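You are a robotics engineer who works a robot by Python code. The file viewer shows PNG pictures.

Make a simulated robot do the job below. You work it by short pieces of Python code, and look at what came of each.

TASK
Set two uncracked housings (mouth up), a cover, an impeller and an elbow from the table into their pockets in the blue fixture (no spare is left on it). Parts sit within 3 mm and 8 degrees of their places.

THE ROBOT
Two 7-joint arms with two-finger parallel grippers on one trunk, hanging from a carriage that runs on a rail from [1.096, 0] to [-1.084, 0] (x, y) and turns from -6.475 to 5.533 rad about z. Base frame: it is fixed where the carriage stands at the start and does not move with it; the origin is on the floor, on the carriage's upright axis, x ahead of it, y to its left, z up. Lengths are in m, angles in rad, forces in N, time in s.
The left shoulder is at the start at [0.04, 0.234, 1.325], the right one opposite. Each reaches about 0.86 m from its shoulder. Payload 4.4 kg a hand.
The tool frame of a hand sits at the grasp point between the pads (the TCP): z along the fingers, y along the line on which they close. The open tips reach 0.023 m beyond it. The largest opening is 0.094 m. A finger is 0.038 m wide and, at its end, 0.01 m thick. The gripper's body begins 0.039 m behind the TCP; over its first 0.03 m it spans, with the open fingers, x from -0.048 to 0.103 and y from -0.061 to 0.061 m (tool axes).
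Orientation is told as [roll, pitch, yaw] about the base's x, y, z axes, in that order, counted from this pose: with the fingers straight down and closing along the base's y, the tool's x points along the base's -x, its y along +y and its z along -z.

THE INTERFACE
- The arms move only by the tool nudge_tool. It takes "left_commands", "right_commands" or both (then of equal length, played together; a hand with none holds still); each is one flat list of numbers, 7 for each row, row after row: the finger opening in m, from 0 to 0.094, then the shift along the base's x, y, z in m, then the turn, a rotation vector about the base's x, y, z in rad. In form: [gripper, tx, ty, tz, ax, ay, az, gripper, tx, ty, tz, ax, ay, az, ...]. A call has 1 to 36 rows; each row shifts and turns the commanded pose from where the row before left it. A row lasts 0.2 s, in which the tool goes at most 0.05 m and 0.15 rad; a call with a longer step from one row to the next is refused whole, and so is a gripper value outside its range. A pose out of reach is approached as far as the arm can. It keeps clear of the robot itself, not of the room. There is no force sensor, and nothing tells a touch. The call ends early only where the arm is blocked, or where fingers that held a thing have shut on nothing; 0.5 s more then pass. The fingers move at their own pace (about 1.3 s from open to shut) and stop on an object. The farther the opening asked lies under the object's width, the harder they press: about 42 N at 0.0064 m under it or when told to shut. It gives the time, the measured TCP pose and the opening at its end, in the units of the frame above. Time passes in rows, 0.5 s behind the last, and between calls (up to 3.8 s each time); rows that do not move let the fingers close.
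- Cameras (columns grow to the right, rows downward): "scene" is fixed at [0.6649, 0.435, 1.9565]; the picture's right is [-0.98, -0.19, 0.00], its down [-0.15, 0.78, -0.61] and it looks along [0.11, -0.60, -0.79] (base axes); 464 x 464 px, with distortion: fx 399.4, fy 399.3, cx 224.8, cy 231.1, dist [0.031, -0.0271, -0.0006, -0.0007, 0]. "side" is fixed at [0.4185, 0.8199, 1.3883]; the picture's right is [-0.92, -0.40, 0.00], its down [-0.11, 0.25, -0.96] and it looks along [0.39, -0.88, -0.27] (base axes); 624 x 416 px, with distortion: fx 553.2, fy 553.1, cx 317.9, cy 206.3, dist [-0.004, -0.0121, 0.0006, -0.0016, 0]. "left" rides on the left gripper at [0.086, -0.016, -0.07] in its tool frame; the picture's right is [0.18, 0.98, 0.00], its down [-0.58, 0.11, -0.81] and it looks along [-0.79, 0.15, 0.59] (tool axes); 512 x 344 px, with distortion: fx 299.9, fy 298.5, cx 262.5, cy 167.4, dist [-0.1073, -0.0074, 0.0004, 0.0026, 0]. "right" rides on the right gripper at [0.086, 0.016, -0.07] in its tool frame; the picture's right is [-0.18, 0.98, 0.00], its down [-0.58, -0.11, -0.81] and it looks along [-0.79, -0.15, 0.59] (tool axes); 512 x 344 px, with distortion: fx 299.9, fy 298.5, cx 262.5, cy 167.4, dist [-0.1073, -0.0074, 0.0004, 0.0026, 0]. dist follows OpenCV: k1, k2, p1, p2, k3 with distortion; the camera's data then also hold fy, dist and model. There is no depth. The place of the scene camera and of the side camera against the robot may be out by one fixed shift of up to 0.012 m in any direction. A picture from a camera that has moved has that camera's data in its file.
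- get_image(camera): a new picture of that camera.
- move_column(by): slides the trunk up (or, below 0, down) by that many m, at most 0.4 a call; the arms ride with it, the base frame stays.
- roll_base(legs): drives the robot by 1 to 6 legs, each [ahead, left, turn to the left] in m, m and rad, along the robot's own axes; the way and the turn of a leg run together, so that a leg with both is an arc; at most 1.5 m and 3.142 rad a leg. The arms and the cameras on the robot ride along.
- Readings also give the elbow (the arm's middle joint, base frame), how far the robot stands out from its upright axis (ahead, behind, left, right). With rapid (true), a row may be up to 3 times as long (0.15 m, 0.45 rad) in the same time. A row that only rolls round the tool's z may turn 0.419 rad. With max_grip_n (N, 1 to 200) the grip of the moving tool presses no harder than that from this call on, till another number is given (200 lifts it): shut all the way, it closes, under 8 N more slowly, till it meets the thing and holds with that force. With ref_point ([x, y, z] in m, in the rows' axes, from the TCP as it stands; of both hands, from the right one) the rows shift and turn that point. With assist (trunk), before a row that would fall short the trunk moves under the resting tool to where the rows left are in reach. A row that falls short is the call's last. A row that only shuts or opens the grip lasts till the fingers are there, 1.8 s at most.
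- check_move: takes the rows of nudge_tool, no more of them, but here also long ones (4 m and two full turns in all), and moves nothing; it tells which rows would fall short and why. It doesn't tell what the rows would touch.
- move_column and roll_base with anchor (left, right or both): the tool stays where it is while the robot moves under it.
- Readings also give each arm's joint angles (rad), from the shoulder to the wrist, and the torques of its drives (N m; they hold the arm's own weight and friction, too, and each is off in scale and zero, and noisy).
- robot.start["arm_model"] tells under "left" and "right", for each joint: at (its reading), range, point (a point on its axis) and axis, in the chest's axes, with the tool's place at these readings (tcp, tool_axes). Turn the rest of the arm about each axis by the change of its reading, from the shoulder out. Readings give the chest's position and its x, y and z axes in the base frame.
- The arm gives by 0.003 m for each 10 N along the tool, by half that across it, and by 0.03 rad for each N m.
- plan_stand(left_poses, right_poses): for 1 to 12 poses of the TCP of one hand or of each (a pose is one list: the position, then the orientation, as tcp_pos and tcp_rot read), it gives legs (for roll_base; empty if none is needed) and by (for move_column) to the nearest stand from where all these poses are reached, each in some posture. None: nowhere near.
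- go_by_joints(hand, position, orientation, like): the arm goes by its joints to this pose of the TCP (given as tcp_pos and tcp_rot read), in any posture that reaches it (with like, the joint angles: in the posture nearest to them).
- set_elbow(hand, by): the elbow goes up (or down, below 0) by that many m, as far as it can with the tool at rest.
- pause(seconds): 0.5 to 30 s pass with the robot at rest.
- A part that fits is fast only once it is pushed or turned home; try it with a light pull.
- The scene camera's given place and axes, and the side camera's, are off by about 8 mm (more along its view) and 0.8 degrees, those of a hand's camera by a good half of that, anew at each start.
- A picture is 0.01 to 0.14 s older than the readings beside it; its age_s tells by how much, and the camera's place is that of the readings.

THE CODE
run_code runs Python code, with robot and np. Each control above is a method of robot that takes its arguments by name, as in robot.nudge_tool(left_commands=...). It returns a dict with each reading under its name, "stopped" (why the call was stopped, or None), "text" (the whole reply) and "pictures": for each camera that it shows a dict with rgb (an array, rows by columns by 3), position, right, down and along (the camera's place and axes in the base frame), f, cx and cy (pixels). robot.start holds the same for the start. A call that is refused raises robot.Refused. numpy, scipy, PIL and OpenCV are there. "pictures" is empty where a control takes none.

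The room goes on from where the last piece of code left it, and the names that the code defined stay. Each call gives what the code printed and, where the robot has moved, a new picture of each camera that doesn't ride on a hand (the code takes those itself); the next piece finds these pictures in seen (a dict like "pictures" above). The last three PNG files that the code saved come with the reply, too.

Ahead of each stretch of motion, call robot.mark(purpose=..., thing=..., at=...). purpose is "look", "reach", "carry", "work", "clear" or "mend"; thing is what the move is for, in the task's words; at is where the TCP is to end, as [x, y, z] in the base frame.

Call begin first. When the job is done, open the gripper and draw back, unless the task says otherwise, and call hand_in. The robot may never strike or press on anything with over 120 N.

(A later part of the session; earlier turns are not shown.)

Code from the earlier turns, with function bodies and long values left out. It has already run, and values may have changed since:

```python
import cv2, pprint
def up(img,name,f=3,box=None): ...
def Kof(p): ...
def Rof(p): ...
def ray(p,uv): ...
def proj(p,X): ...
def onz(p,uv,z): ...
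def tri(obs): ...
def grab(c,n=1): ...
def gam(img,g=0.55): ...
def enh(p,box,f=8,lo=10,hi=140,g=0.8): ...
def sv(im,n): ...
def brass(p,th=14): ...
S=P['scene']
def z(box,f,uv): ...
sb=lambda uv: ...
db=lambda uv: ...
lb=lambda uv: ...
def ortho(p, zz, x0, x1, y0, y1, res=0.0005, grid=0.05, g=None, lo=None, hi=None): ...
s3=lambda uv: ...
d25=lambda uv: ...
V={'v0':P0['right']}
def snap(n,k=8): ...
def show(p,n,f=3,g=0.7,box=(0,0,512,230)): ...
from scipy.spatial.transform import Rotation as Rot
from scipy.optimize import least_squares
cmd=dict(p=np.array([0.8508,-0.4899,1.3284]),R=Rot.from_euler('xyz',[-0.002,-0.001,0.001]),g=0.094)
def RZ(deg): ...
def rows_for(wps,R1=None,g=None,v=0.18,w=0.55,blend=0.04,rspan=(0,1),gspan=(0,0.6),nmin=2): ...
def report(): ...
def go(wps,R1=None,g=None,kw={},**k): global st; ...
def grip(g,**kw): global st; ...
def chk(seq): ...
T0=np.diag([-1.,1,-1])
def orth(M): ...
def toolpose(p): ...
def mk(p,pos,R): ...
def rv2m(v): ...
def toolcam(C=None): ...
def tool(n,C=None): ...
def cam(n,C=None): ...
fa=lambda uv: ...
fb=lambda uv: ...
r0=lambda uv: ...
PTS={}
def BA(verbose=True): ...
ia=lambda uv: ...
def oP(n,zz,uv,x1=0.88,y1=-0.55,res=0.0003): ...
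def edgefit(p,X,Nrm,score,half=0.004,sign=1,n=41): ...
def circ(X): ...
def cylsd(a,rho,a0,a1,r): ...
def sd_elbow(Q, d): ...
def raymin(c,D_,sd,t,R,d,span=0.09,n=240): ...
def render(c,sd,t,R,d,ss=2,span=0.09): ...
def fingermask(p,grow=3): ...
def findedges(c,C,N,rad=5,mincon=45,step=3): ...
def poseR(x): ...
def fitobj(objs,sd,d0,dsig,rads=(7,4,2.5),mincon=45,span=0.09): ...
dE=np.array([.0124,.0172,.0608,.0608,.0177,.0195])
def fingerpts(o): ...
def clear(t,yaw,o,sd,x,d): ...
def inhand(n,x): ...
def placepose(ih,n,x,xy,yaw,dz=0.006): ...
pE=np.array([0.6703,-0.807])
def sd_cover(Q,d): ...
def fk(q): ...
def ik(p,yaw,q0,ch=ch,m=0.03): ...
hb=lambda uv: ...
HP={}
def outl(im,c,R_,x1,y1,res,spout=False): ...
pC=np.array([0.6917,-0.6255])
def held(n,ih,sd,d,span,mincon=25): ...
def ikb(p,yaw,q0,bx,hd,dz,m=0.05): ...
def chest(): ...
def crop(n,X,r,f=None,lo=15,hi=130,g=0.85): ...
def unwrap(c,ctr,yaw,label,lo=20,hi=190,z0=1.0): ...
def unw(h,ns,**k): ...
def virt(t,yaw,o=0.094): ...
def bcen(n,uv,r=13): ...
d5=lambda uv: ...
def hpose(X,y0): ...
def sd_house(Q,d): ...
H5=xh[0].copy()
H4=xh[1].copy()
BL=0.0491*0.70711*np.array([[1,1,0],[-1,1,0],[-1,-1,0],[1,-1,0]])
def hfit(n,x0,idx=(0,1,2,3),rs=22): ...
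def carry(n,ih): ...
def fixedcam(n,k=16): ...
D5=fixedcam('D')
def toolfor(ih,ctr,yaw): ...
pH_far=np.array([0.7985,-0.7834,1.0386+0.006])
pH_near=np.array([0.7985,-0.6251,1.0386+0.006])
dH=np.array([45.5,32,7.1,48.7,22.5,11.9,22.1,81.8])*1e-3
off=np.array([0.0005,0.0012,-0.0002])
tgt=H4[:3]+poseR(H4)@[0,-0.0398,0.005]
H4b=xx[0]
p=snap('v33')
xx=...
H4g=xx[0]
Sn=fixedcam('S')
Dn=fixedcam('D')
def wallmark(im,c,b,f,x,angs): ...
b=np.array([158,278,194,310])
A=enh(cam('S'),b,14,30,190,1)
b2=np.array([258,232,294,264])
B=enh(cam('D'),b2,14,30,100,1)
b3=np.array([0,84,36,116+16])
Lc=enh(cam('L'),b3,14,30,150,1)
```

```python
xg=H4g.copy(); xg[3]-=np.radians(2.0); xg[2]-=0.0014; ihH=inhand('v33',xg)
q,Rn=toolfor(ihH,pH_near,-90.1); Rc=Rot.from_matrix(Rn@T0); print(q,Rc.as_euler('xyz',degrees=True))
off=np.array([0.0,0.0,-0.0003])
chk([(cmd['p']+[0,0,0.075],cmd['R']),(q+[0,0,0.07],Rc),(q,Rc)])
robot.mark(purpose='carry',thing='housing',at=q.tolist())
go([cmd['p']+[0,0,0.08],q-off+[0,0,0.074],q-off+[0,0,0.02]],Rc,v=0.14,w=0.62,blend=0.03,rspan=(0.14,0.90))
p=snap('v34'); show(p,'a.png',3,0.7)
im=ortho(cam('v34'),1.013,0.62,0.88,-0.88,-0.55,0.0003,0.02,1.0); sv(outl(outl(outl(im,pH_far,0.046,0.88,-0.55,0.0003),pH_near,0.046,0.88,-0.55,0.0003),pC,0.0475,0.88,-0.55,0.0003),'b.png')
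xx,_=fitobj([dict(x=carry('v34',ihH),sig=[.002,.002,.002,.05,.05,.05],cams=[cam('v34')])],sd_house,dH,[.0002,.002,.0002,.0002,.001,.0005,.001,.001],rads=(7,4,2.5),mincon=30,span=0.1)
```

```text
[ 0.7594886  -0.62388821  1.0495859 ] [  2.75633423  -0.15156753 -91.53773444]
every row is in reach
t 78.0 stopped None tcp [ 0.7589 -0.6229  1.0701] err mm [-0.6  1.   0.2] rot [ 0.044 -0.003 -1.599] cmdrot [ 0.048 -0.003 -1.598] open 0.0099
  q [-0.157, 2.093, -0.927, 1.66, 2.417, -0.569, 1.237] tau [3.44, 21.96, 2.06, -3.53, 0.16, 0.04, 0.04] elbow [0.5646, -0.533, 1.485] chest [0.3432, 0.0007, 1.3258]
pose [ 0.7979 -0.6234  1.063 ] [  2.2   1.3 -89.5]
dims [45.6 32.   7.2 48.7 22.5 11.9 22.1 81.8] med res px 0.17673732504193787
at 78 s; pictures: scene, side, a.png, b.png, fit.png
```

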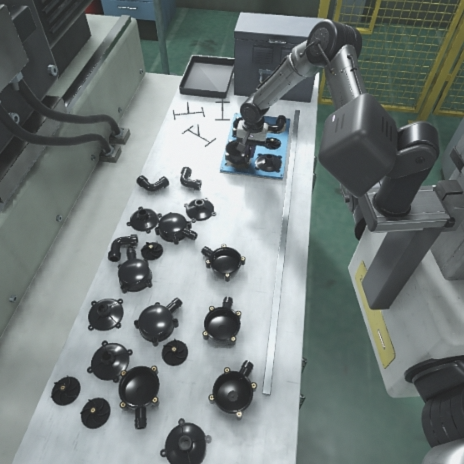

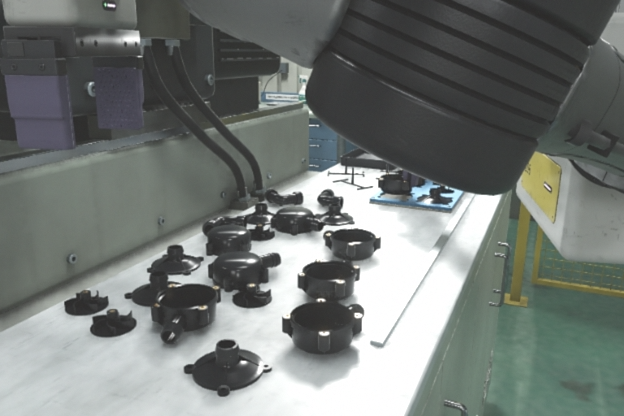

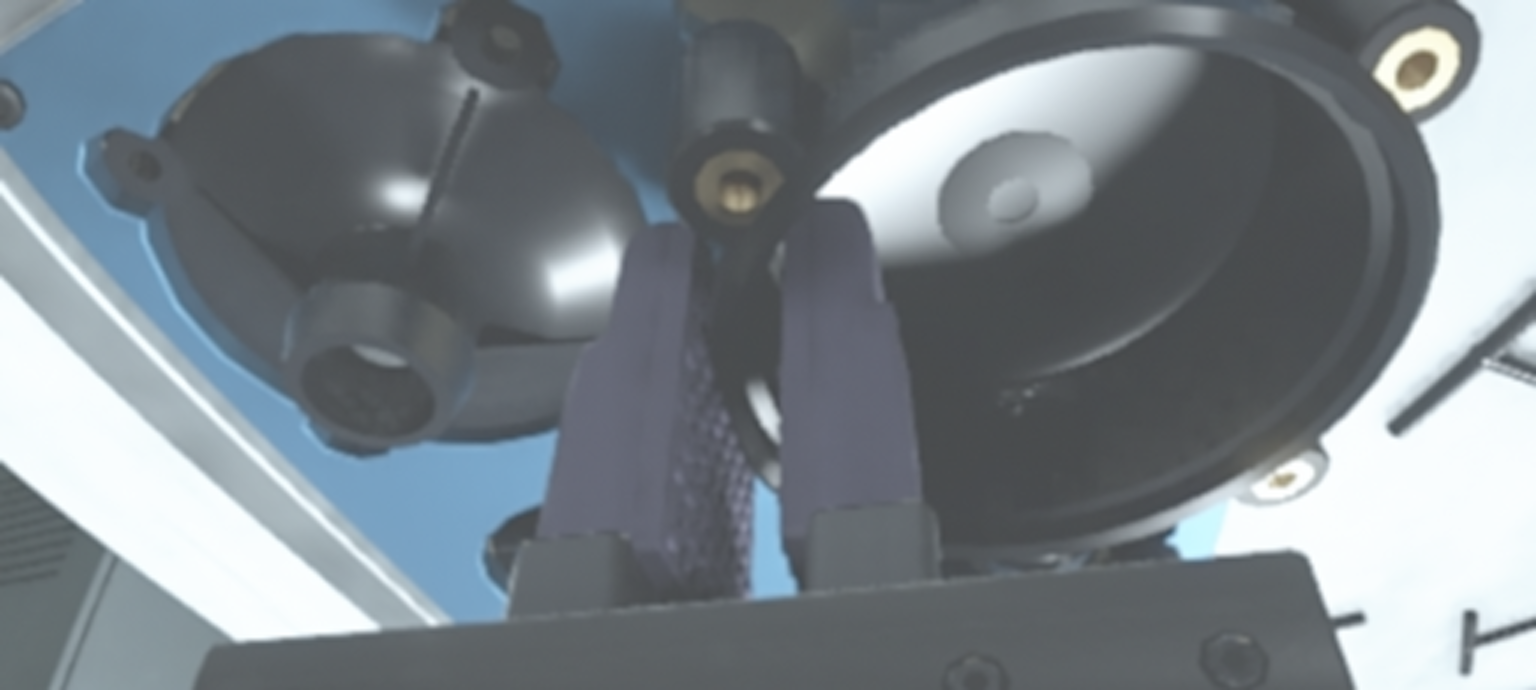

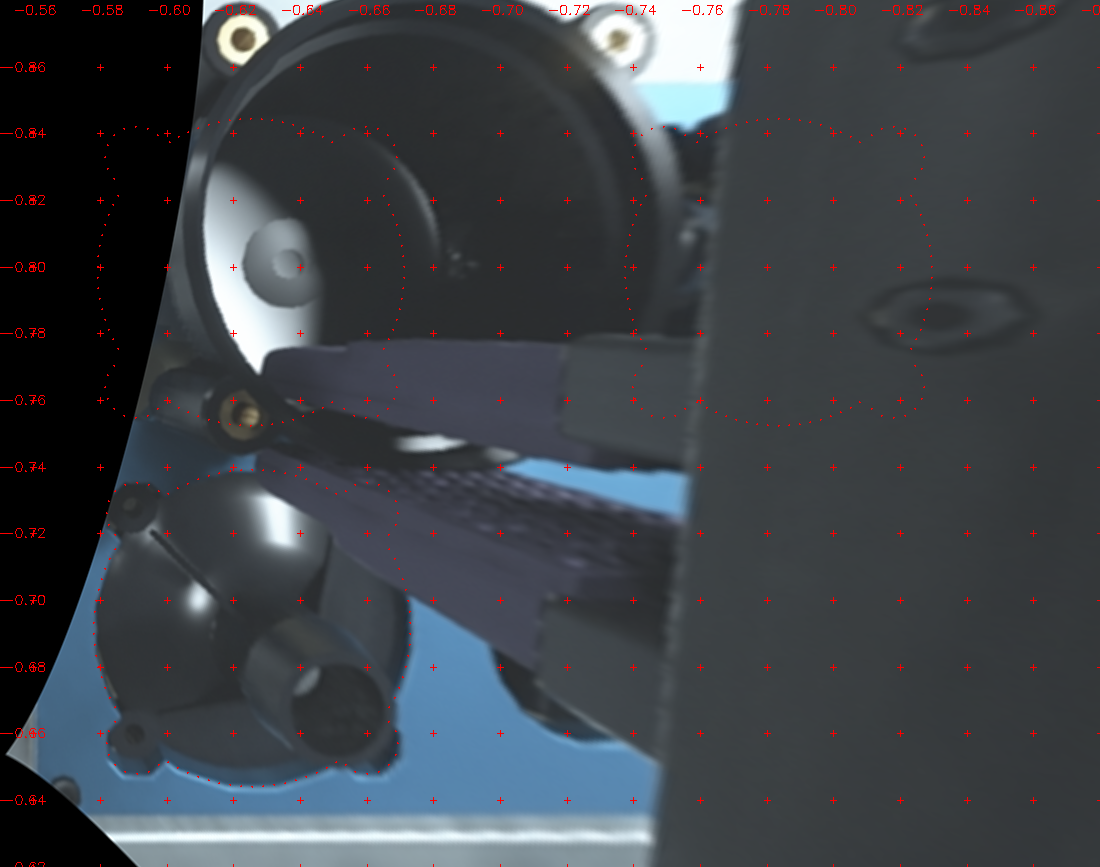

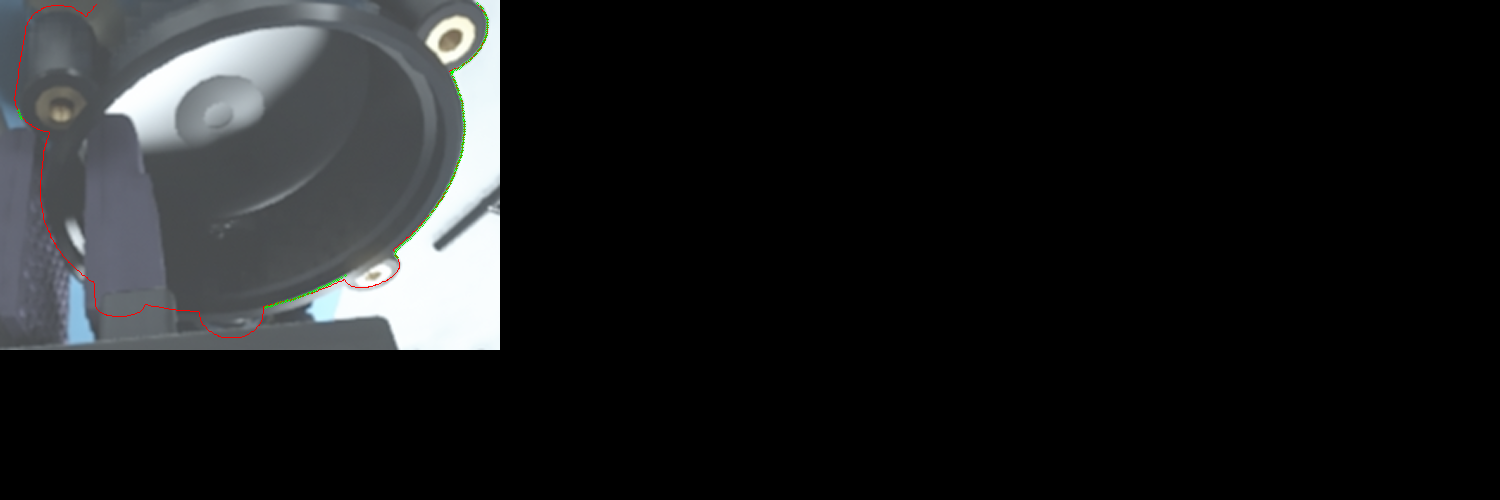

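```python
zs=np.linspace(1.0,1.02,201); dd_=[np.linalg.norm(onz(cam('v25'),[s3((790,148))],zz)[0,:2]-H5[:2]) for zz in zs]; zf=zs[np.argmin(dd_)]-H5[2]; print('floor boss',zf,min(dd_))
def pfit(n,x0,Pm,uv):
    c=cam(n); x0=np.array(x0); Pm=np.array(Pm); uv=np.array([s3(u) for u in uv])
    so=least_squares(lambda x:np.r_[(proj(c,x[:3]+Pm@poseR(x).T)-uv).ravel()/0.4,(x-x0)/np.array([.003,.003,.003,.1,.1,.1])],x0,x_scale=0.001)
    t,R=tool(n); print(n,'res',(so.fun[:-6]*0.4).round(1),'pose',so.x[:3].round(4),np.degrees(so.x[3:]).round(1),'tcp in part',(poseR(so.x).T@(t-so.x[:3])).round(4)); return so.x
B2=BL*48.8/49.1
pfit('v32',H4,B2,[(1283,509),(1441,106),(748,188),(842,552)])
x=pfit('v34',xx[0],list(B2[:3])+[[0,0,zf]],[(1281,479),(1415,70),(738,187),(1016,193)])
```

```text
floor boss -0.03626748284164427 0.0003899709011459579
v32 res [ 0.2  0.  -0.1 -0.   0.1  0.1 -0.3 -0.1] pose [ 0.7834 -0.3191  1.0393] [ 0.2  0.2 53.1] tcp in part [-0.0014 -0.0394  0.005 ]
v34 res [ 0.3 -0.2 -0.   0.3 -0.  -0.2 -0.3  0.1] pose [ 0.7986 -0.6245  1.0635] [  0.3   0.3 -89.9] tcp in part [-0.002  -0.0394  0.0064]
at 78 s; pictures: none, as the robot has not moved
```

```python
ihH=inhand('v34',x)
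tgt=cmd['p']+[-0.0003,-0.001,-0.0202]
robot.mark(purpose='carry',thing='housing',at=tgt.tolist())
go([tgt+[0,0,0.012],tgt],v=0.025,blend=0.005)
p=snap('v35'); show(p,'a.png',3,0.7)
x=carry('v35',ihH); print(x[:3],np.degrees(x[3:]))
im=ortho(cam('v35'),1.013,0.62,0.88,-0.88,-0.55,0.0003,0.02,0.8); sv(outl(outl(im,pH_near,0.046,0.88,-0.55,0.0003),pC,0.0475,0.88,-0.55,0.0003),'b.png')
```

```text
t 79.7 stopped None tcp [ 0.7593 -0.6247  1.0497] err mm [0.1 0.2 0. ] rot [ 0.047 -0.002 -1.598] cmdrot [ 0.048 -0.003 -1.598] open 0.0099
  q [-0.185, 2.053, -0.911, 1.639, 2.393, -0.545, 1.25] tau [3.03, 21.52, 2.63, -3.32, 0.11, -0.18, 0.11] elbow [0.5687, -0.5384, 1.4707] chest [0.3432, 0.0006, 1.3258]
[ 0.79873016 -0.62571806  1.0435307 ] [  0.58807126   0.36340634 -89.86048776]
at 80 s; pictures: scene, side, a.png, b.png
```

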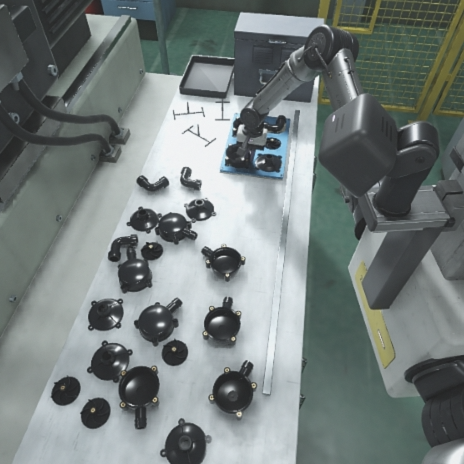

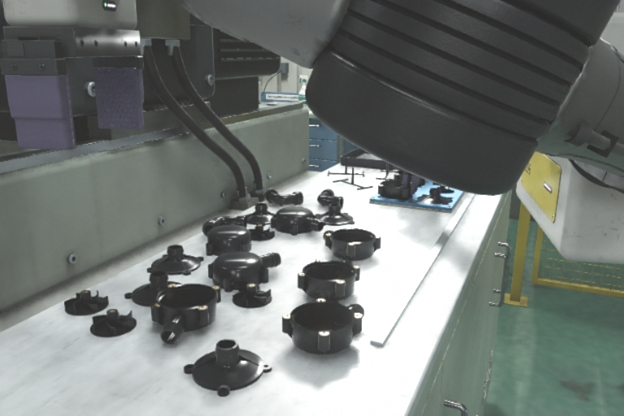

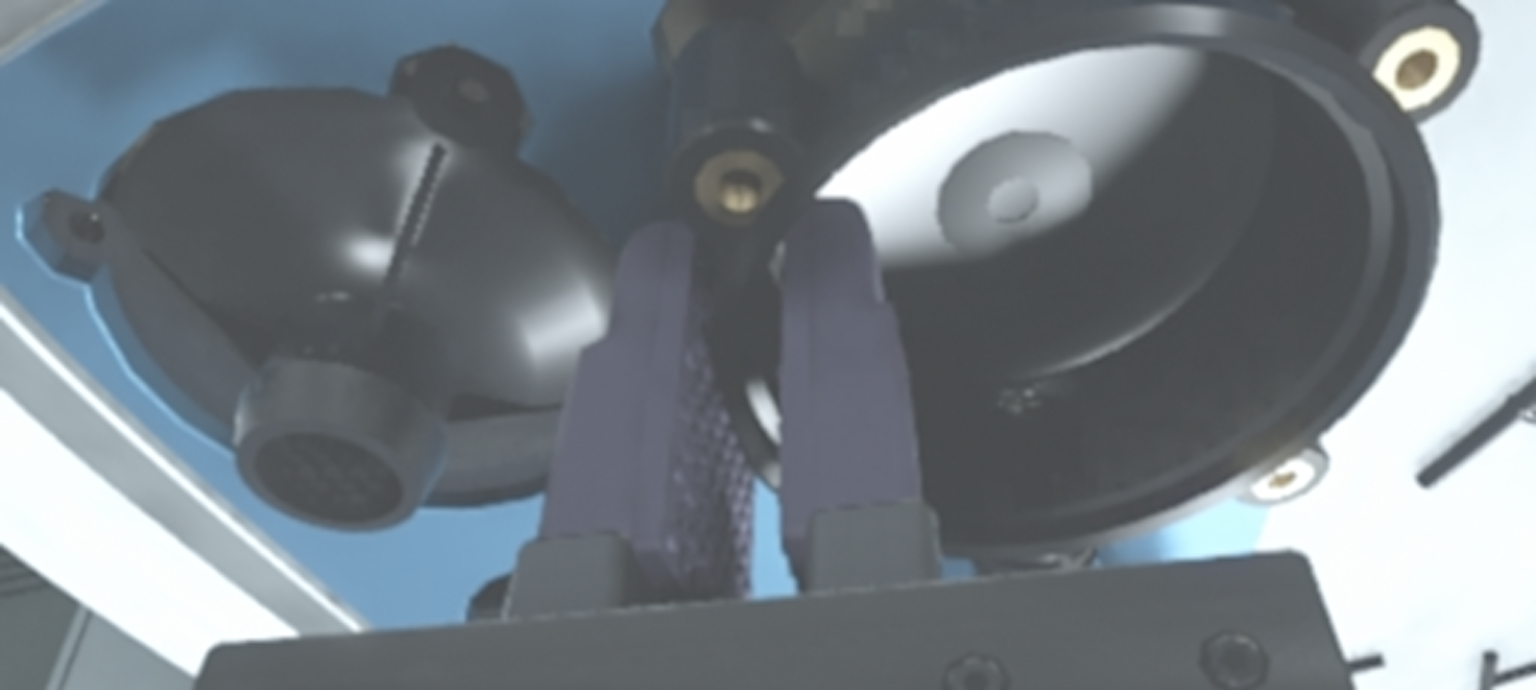

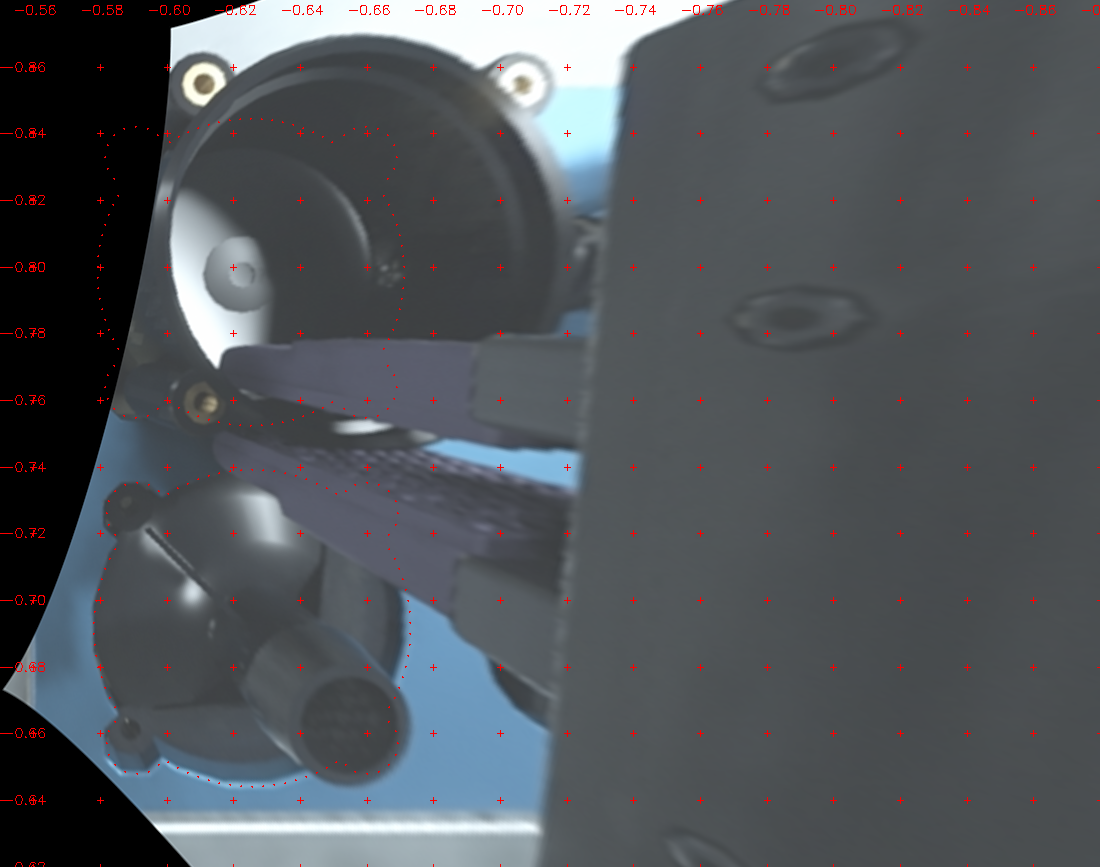

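```python
robot.mark(purpose='clear',thing='housing',at=(cmd['p']+[0,0,0.07]).tolist())
grip(0.034)
p=snap('v36'); show(p,'a.png',3,0.7)
HP0=dict(HP); HP={'H5':(pH_far,-90),'H4':(pH_near,-90)}
sv(np.vstack([np.hstack([virt((0.87,-0.66,1.15),-140),virt((0.88,-0.68,1.15),-150),virt((0.89,-0.66,1.16),-130)]),np.hstack([virt((0.90,-0.68,1.15),-120),virt((0.90,-0.69,1.17),-160),virt((0.92,-0.70,1.15),-100)])]),'b.png')
chk([(cmd['p']+[0,0,0.07],cmd['R']),((0.89,-0.68,1.16),-152)])
```

```text
t 80.9 stopped None tcp [ 0.7587 -0.6235  1.05  ] err mm [-0.5  1.4  0.3] rot [ 0.047 -0.002 -1.598] cmdrot [ 0.048 -0.003 -1.598] open 0.0335
  q [-0.187, 2.051, -0.911, 1.639, 2.391, -0.543, 1.251] tau [2.64, 22.24, 2.54, -3.62, 0.12, -0.16, 0.1] elbow [0.5691, -0.5388, 1.4714] chest [0.3433, 0.0006, 1.3257]
every row is in reach
at 81 s; pictures: scene, side, a.png, b.png
```

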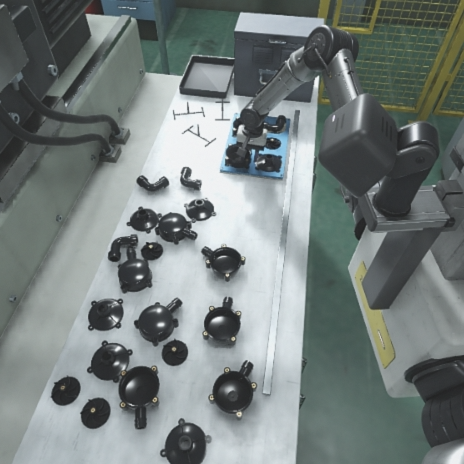

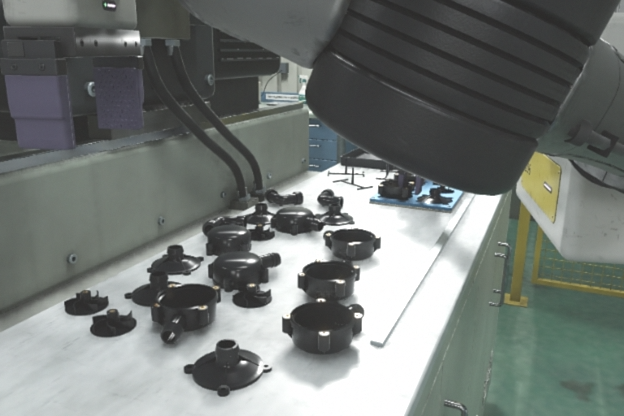

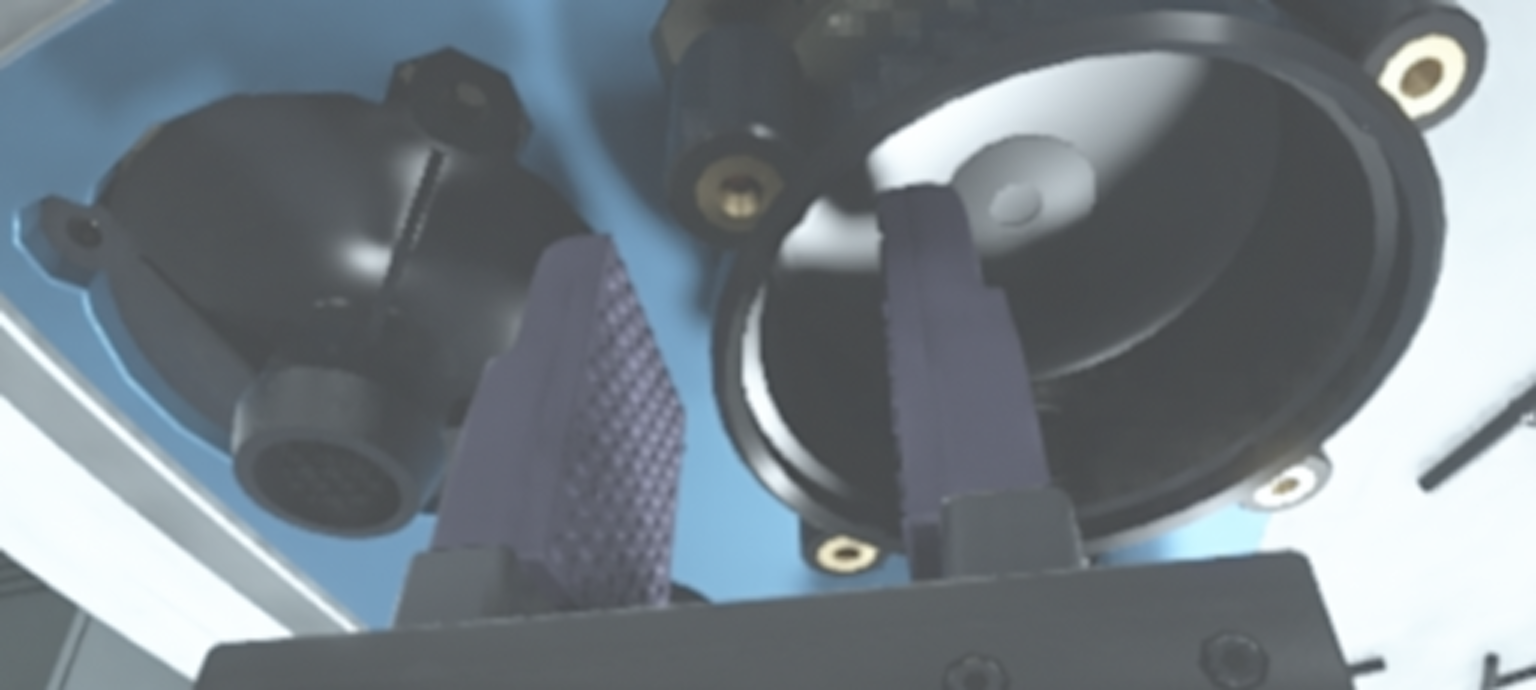

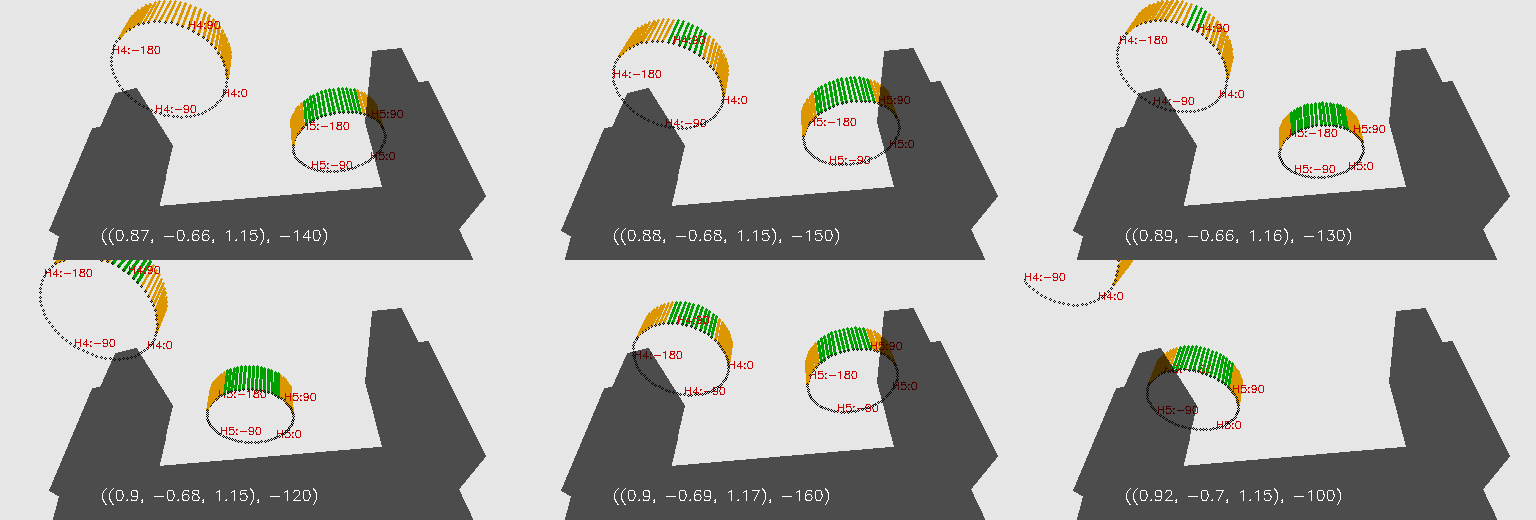

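```python
end=np.array([0.885,-0.718,1.175])
rows,_,_,_=rows_for([cmd['p']+[0,0,0.09],end],RZ(-160),g=0.094,v=0.14,blend=0.045,rspan=(0.2,1),gspan=(0.2,1))
txt=robot.check_move(right_commands=rows)['text']; print(txt)
if 'every row is in reach' in txt:
    robot.mark(purpose='clear',thing='housing',at=end.tolist())
    go([cmd['p']+[0,0,0.09],end],RZ(-160),g=0.094,v=0.14,blend=0.045,rspan=(0.2,1),gspan=(0.2,1))
    p=snap('v37',16); show(p,'a.png',5,0.7,(85,0,395,215))
    sv(np.vstack([unw('H5',['v37']),unw('H4',['v37'])]),'b.png')
    Sn=fixedcam('S'); Dn=fixedcam('D')
    sv(np.hstack([cv2.resize(a[90:464,30:330],None,fx=2.5,fy=2.5,interpolation=cv2.INTER_CUBIC) for a in(S['rgb'],Sn['rgb'])]),'c.png')
```

```text
every row is in reach
t 84.5 stopped None tcp [ 0.8844 -0.7173  1.1751] err mm [-0.6  0.7  0.1] rot [-4.000e-03  1.000e-03 -2.797e+00] cmdrot [ 0.     0.    -2.793] open 0.0941
  q [-0.653, 1.957, -0.175, 0.792, 2.435, -1.26, 2.222] tau [6.75, 20.52, 2.46, -5.2, 0.13, -0.06, 0.05] elbow [0.6263, -0.5308, 1.4139] chest [0.3434, 0.0007, 1.3256]
at 85 s; pictures: scene, side, a.png, b.png, c.png
```

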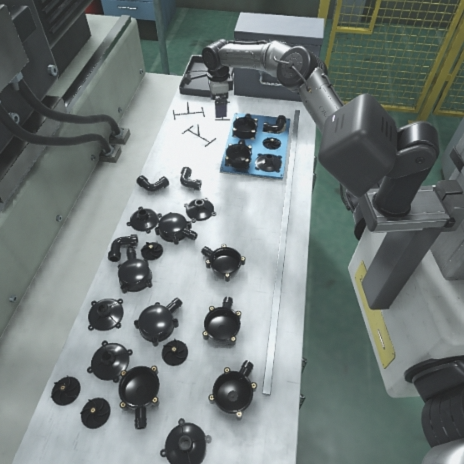

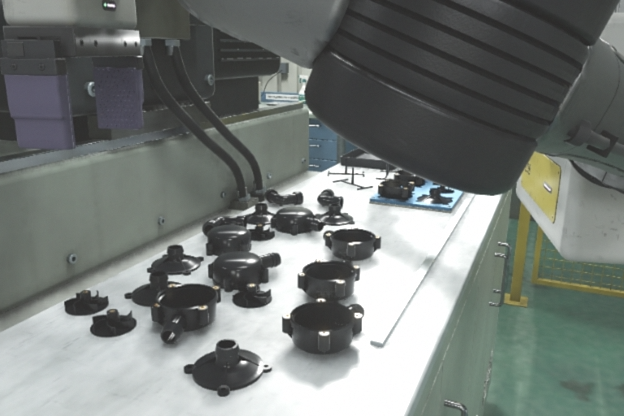

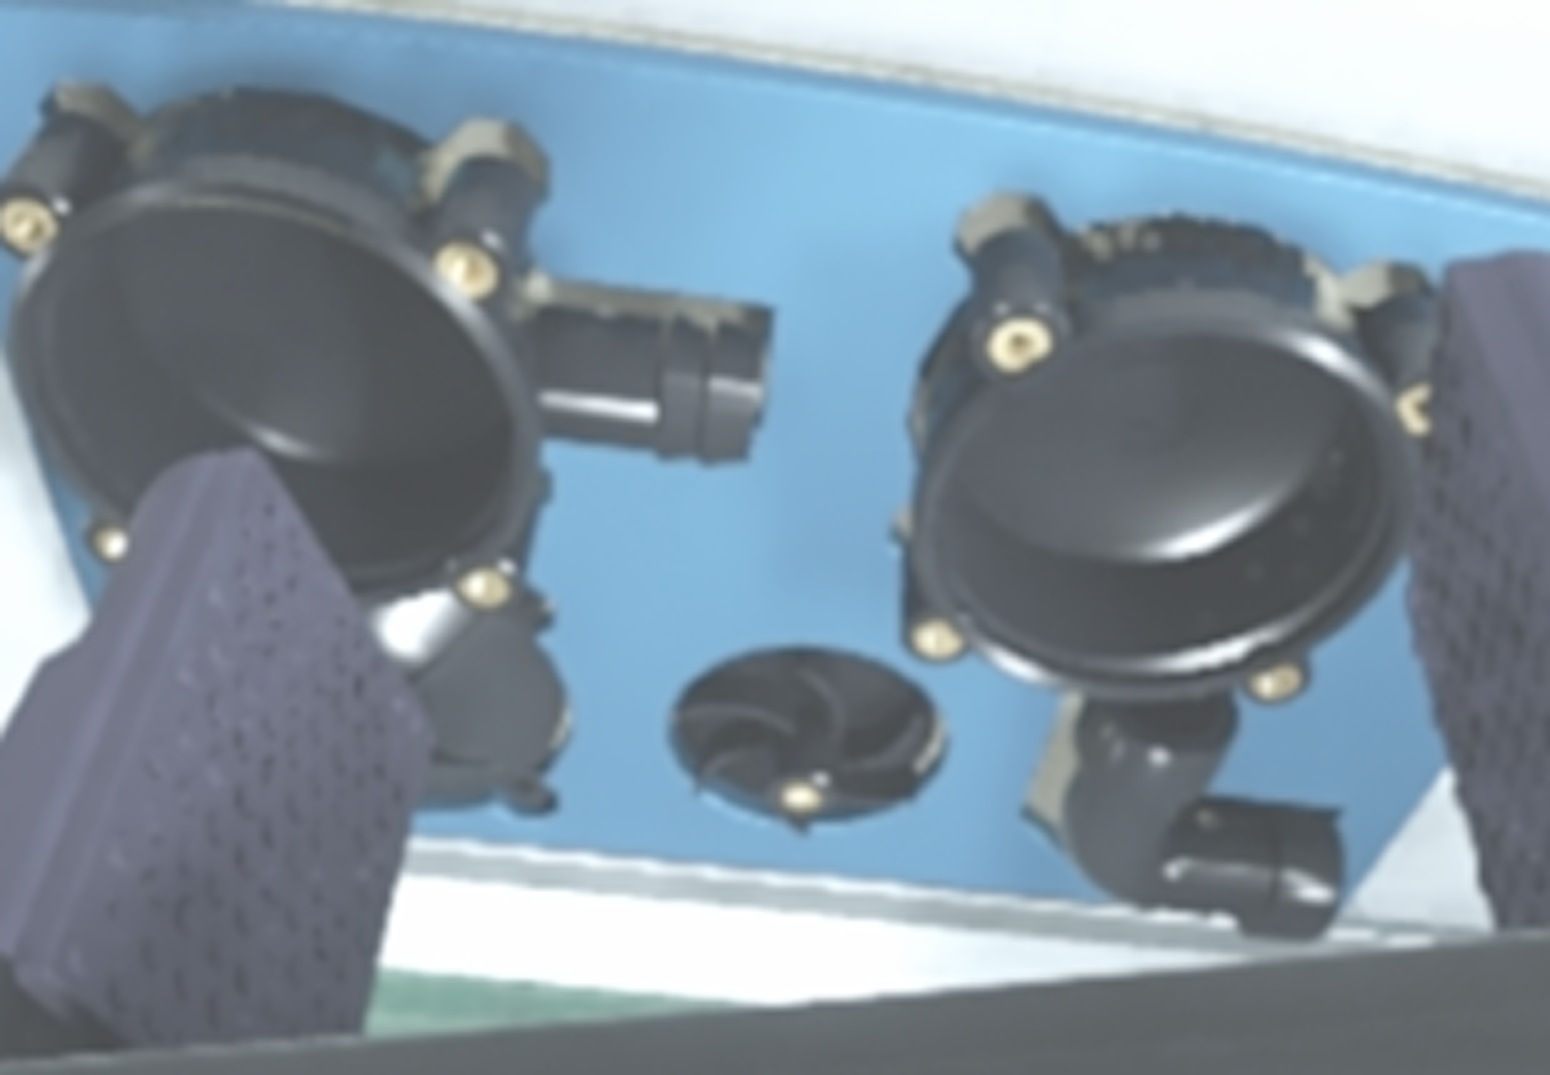

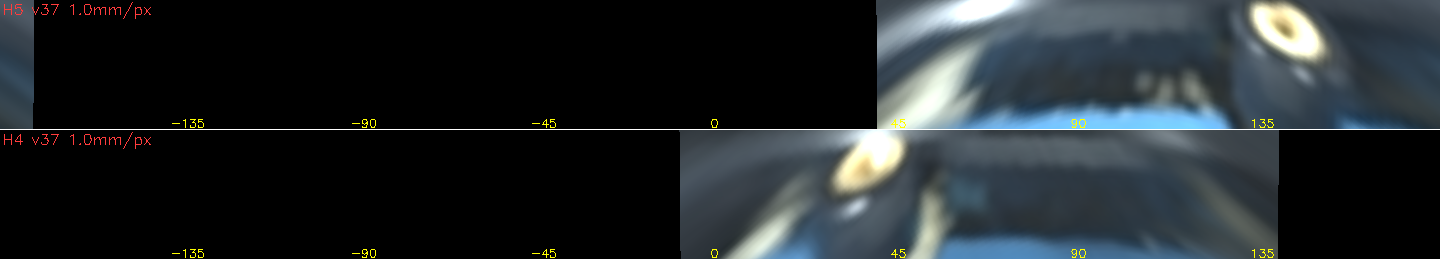

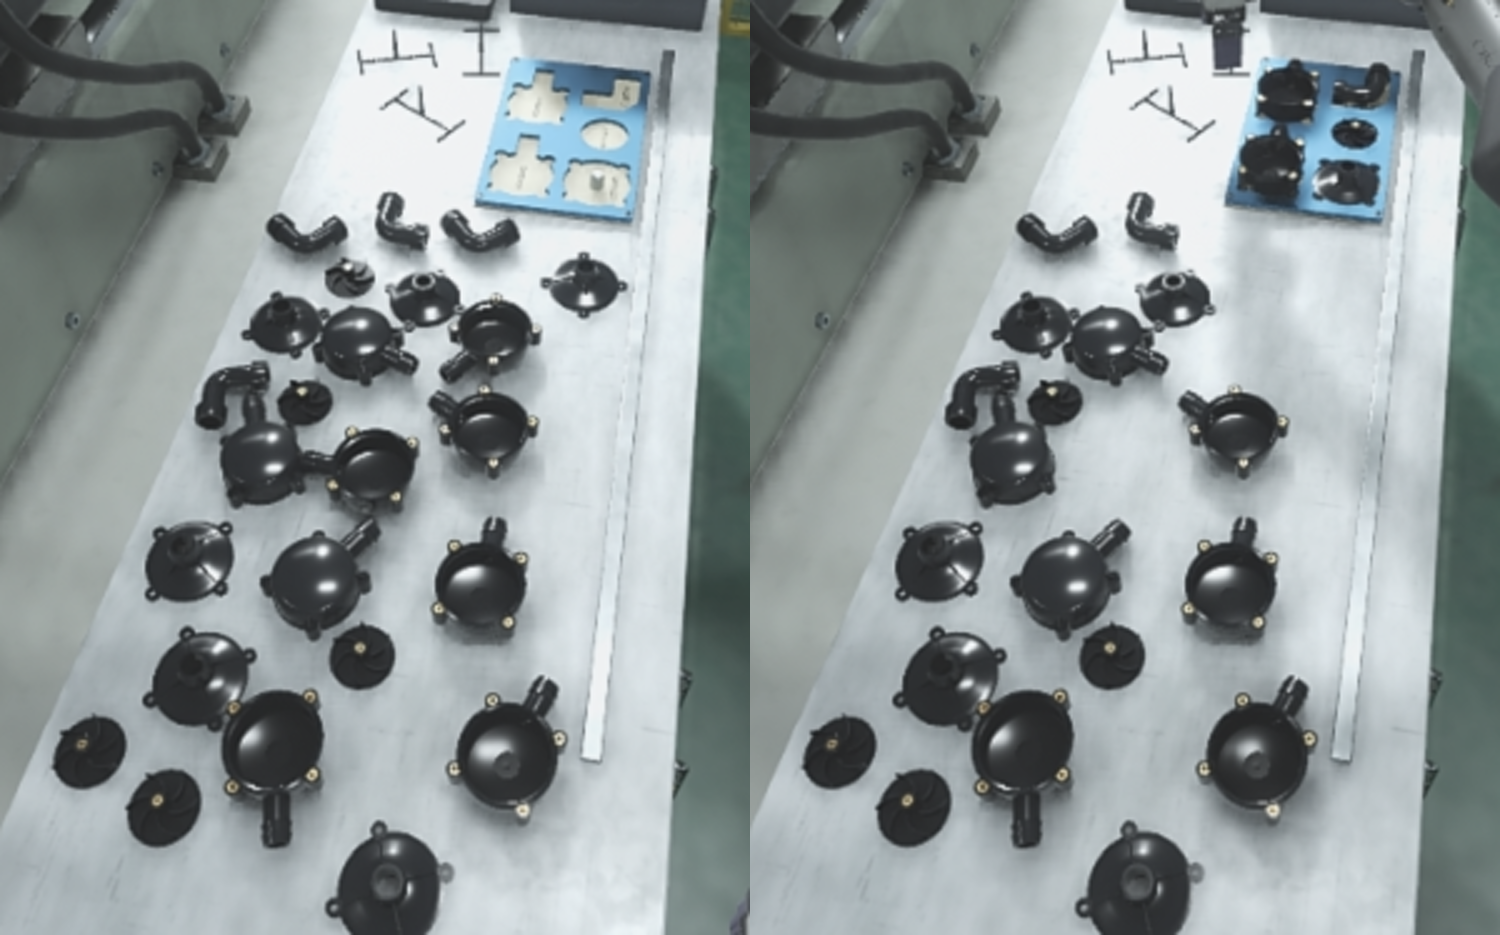

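```python
k=lambda u:tuple((np.array(z((85,0),5,u))+.5)*3-.5)
a=pfit('v37',[*pH_far,0,0,-np.pi/2],B2,[k(u) for u in[(1420,408),(1020,343),(937,640),(1275,682)]])
b=pfit('v37',[*pH_near,0,0,-np.pi/2],B2,[k(u) for u in[(467,268),(26,226),(114,542),(485,589)]])
print('far off mm',((a[:3]-pH_far)*1e3).round(1),'near off mm',((b[:3]-pH_near)*1e3).round(1))
X,e=tri([(cam('v12'),s3((1342,78))),(cam('v29'),s3((1180,445))),(cam('v8'),s3((764,343))),(cam('v37'),z((85,0),5,(800,796)))]); print('impeller hub',X.round(4),'pocket (0.6915,-0.7294); on the table its top was',PTS['imp1'][2].round(4))
for uv in[[('v21',(690,178)),('v34',(507,42)),('v20',(660,427))],[('v21',(964,101)),('v34',(143,163)),('v19',(1020,352))]]:
    X,e=tri([(cam(n),s3(u)) for n,u in uv]); print('cover lug from pocket centre mm',((X[:2]-pC)*1e3).round(1),'z',X[2].round(4))
_=fitobj([dict(x=[0.6709,-0.8072,1.024,0,0,0],sig=[.003,.003,.002,.02,.02,.05],cams=[cam('v37'),cam('v31'),cam('v14')])],sd_elbow,dE,[.0001]*6,rads=(4,2.5),mincon=25); print('elbow pocket',pE)
```

```text
v37 res [ 0.1 -0.  -0.1  0.   0.2 -0.  -0.2  0. ] pose [ 0.7986 -0.783   1.0449] [ -0.6   0.1 -90.3] tcp in part [-0.0661  0.0852  0.1308]
v37 res [ 0.1  0.5 -0.1 -0.6  0.5  0.7 -0.5 -0.6] pose [ 0.8007 -0.6268  1.0468] [  0.4   0.2 -90.7] tcp in part [0.0892 0.0868 0.1277]
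far off mm [0.1 0.4 0.3] near off mm [ 2.2 -1.7  2.2]
impeller hub [ 0.6916 -0.7295  1.0308] pocket (0.6915,-0.7294); on the table its top was 1.0241
cover lug from pocket centre mm [35.2 35.5] z 1.0105
cover lug from pocket centre mm [-34.3  34.9] z 1.0107
pose [ 0.6705 -0.8078  1.0227] [ 0.5  0.1 -0.3]
dims [13.3 17.6 61.1 60.9 17.6 21.6] med res px 0.24058736220348387
elbow pocket [ 0.6703 -0.807 ]
at 85 s; pictures: fit.png
```

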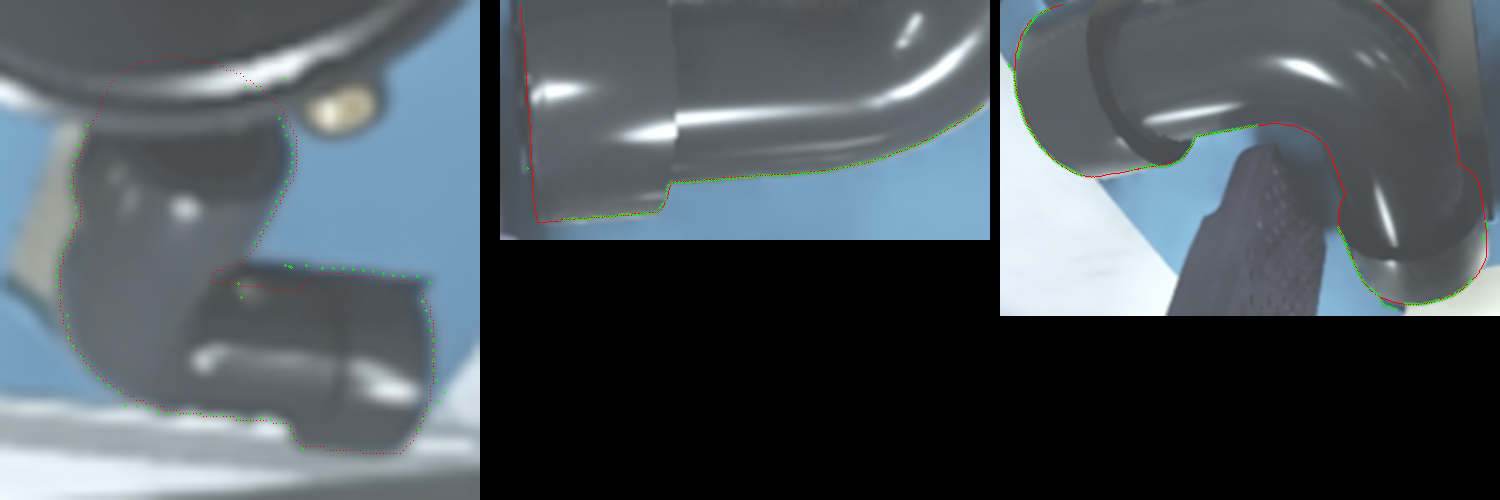

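```python
Xs=[]
for i,u36,u37 in[(0,(1287,486),(467,268)),(1,(1422,78),(26,226)),(3,(847,553),(485,589))]:
    X,e=tri([(cam('v36'),s3(u36)),(cam('v37'),z((85,0),5,u37))]); d=X-(pH_near+RZ(-90).apply(B2[i])); Xs.append(d); print(i,(d*1e3).round(1),e)
print('mean off mm',(np.mean(Xs,0)*1e3).round(1))
pfit('v36',[*pH_near,0,0,-np.pi/2],B2,[(1287,486),(1422,78),(738,192),(847,553)])
```

```text
0 [ 0.7 -1.4 -0.3] [array([-0.4,  0.4]), array([-0.2, -0.3])]
1 [ 0.5 -0.6  0.1] [array([-0.2,  0.2]), array([-0.1, -0.1])]
3 [-0.2 -1.2 -0.1] [array([-0.6,  0.8]), array([-0.1, -0.5])]
mean off mm [ 0.3 -1.1 -0.1]
v36 res [-0.3  0.4  0.1 -0.4  0.1  0.3  0.  -0.3] pose [ 0.7987 -0.6253  1.0449] [  0.5   0.  -89.9] tcp in part [-0.0018 -0.0394  0.0048]
at 85 s; pictures: none, as the robot has not moved
```

Request:
hand_in()

```text
Handed in.
```

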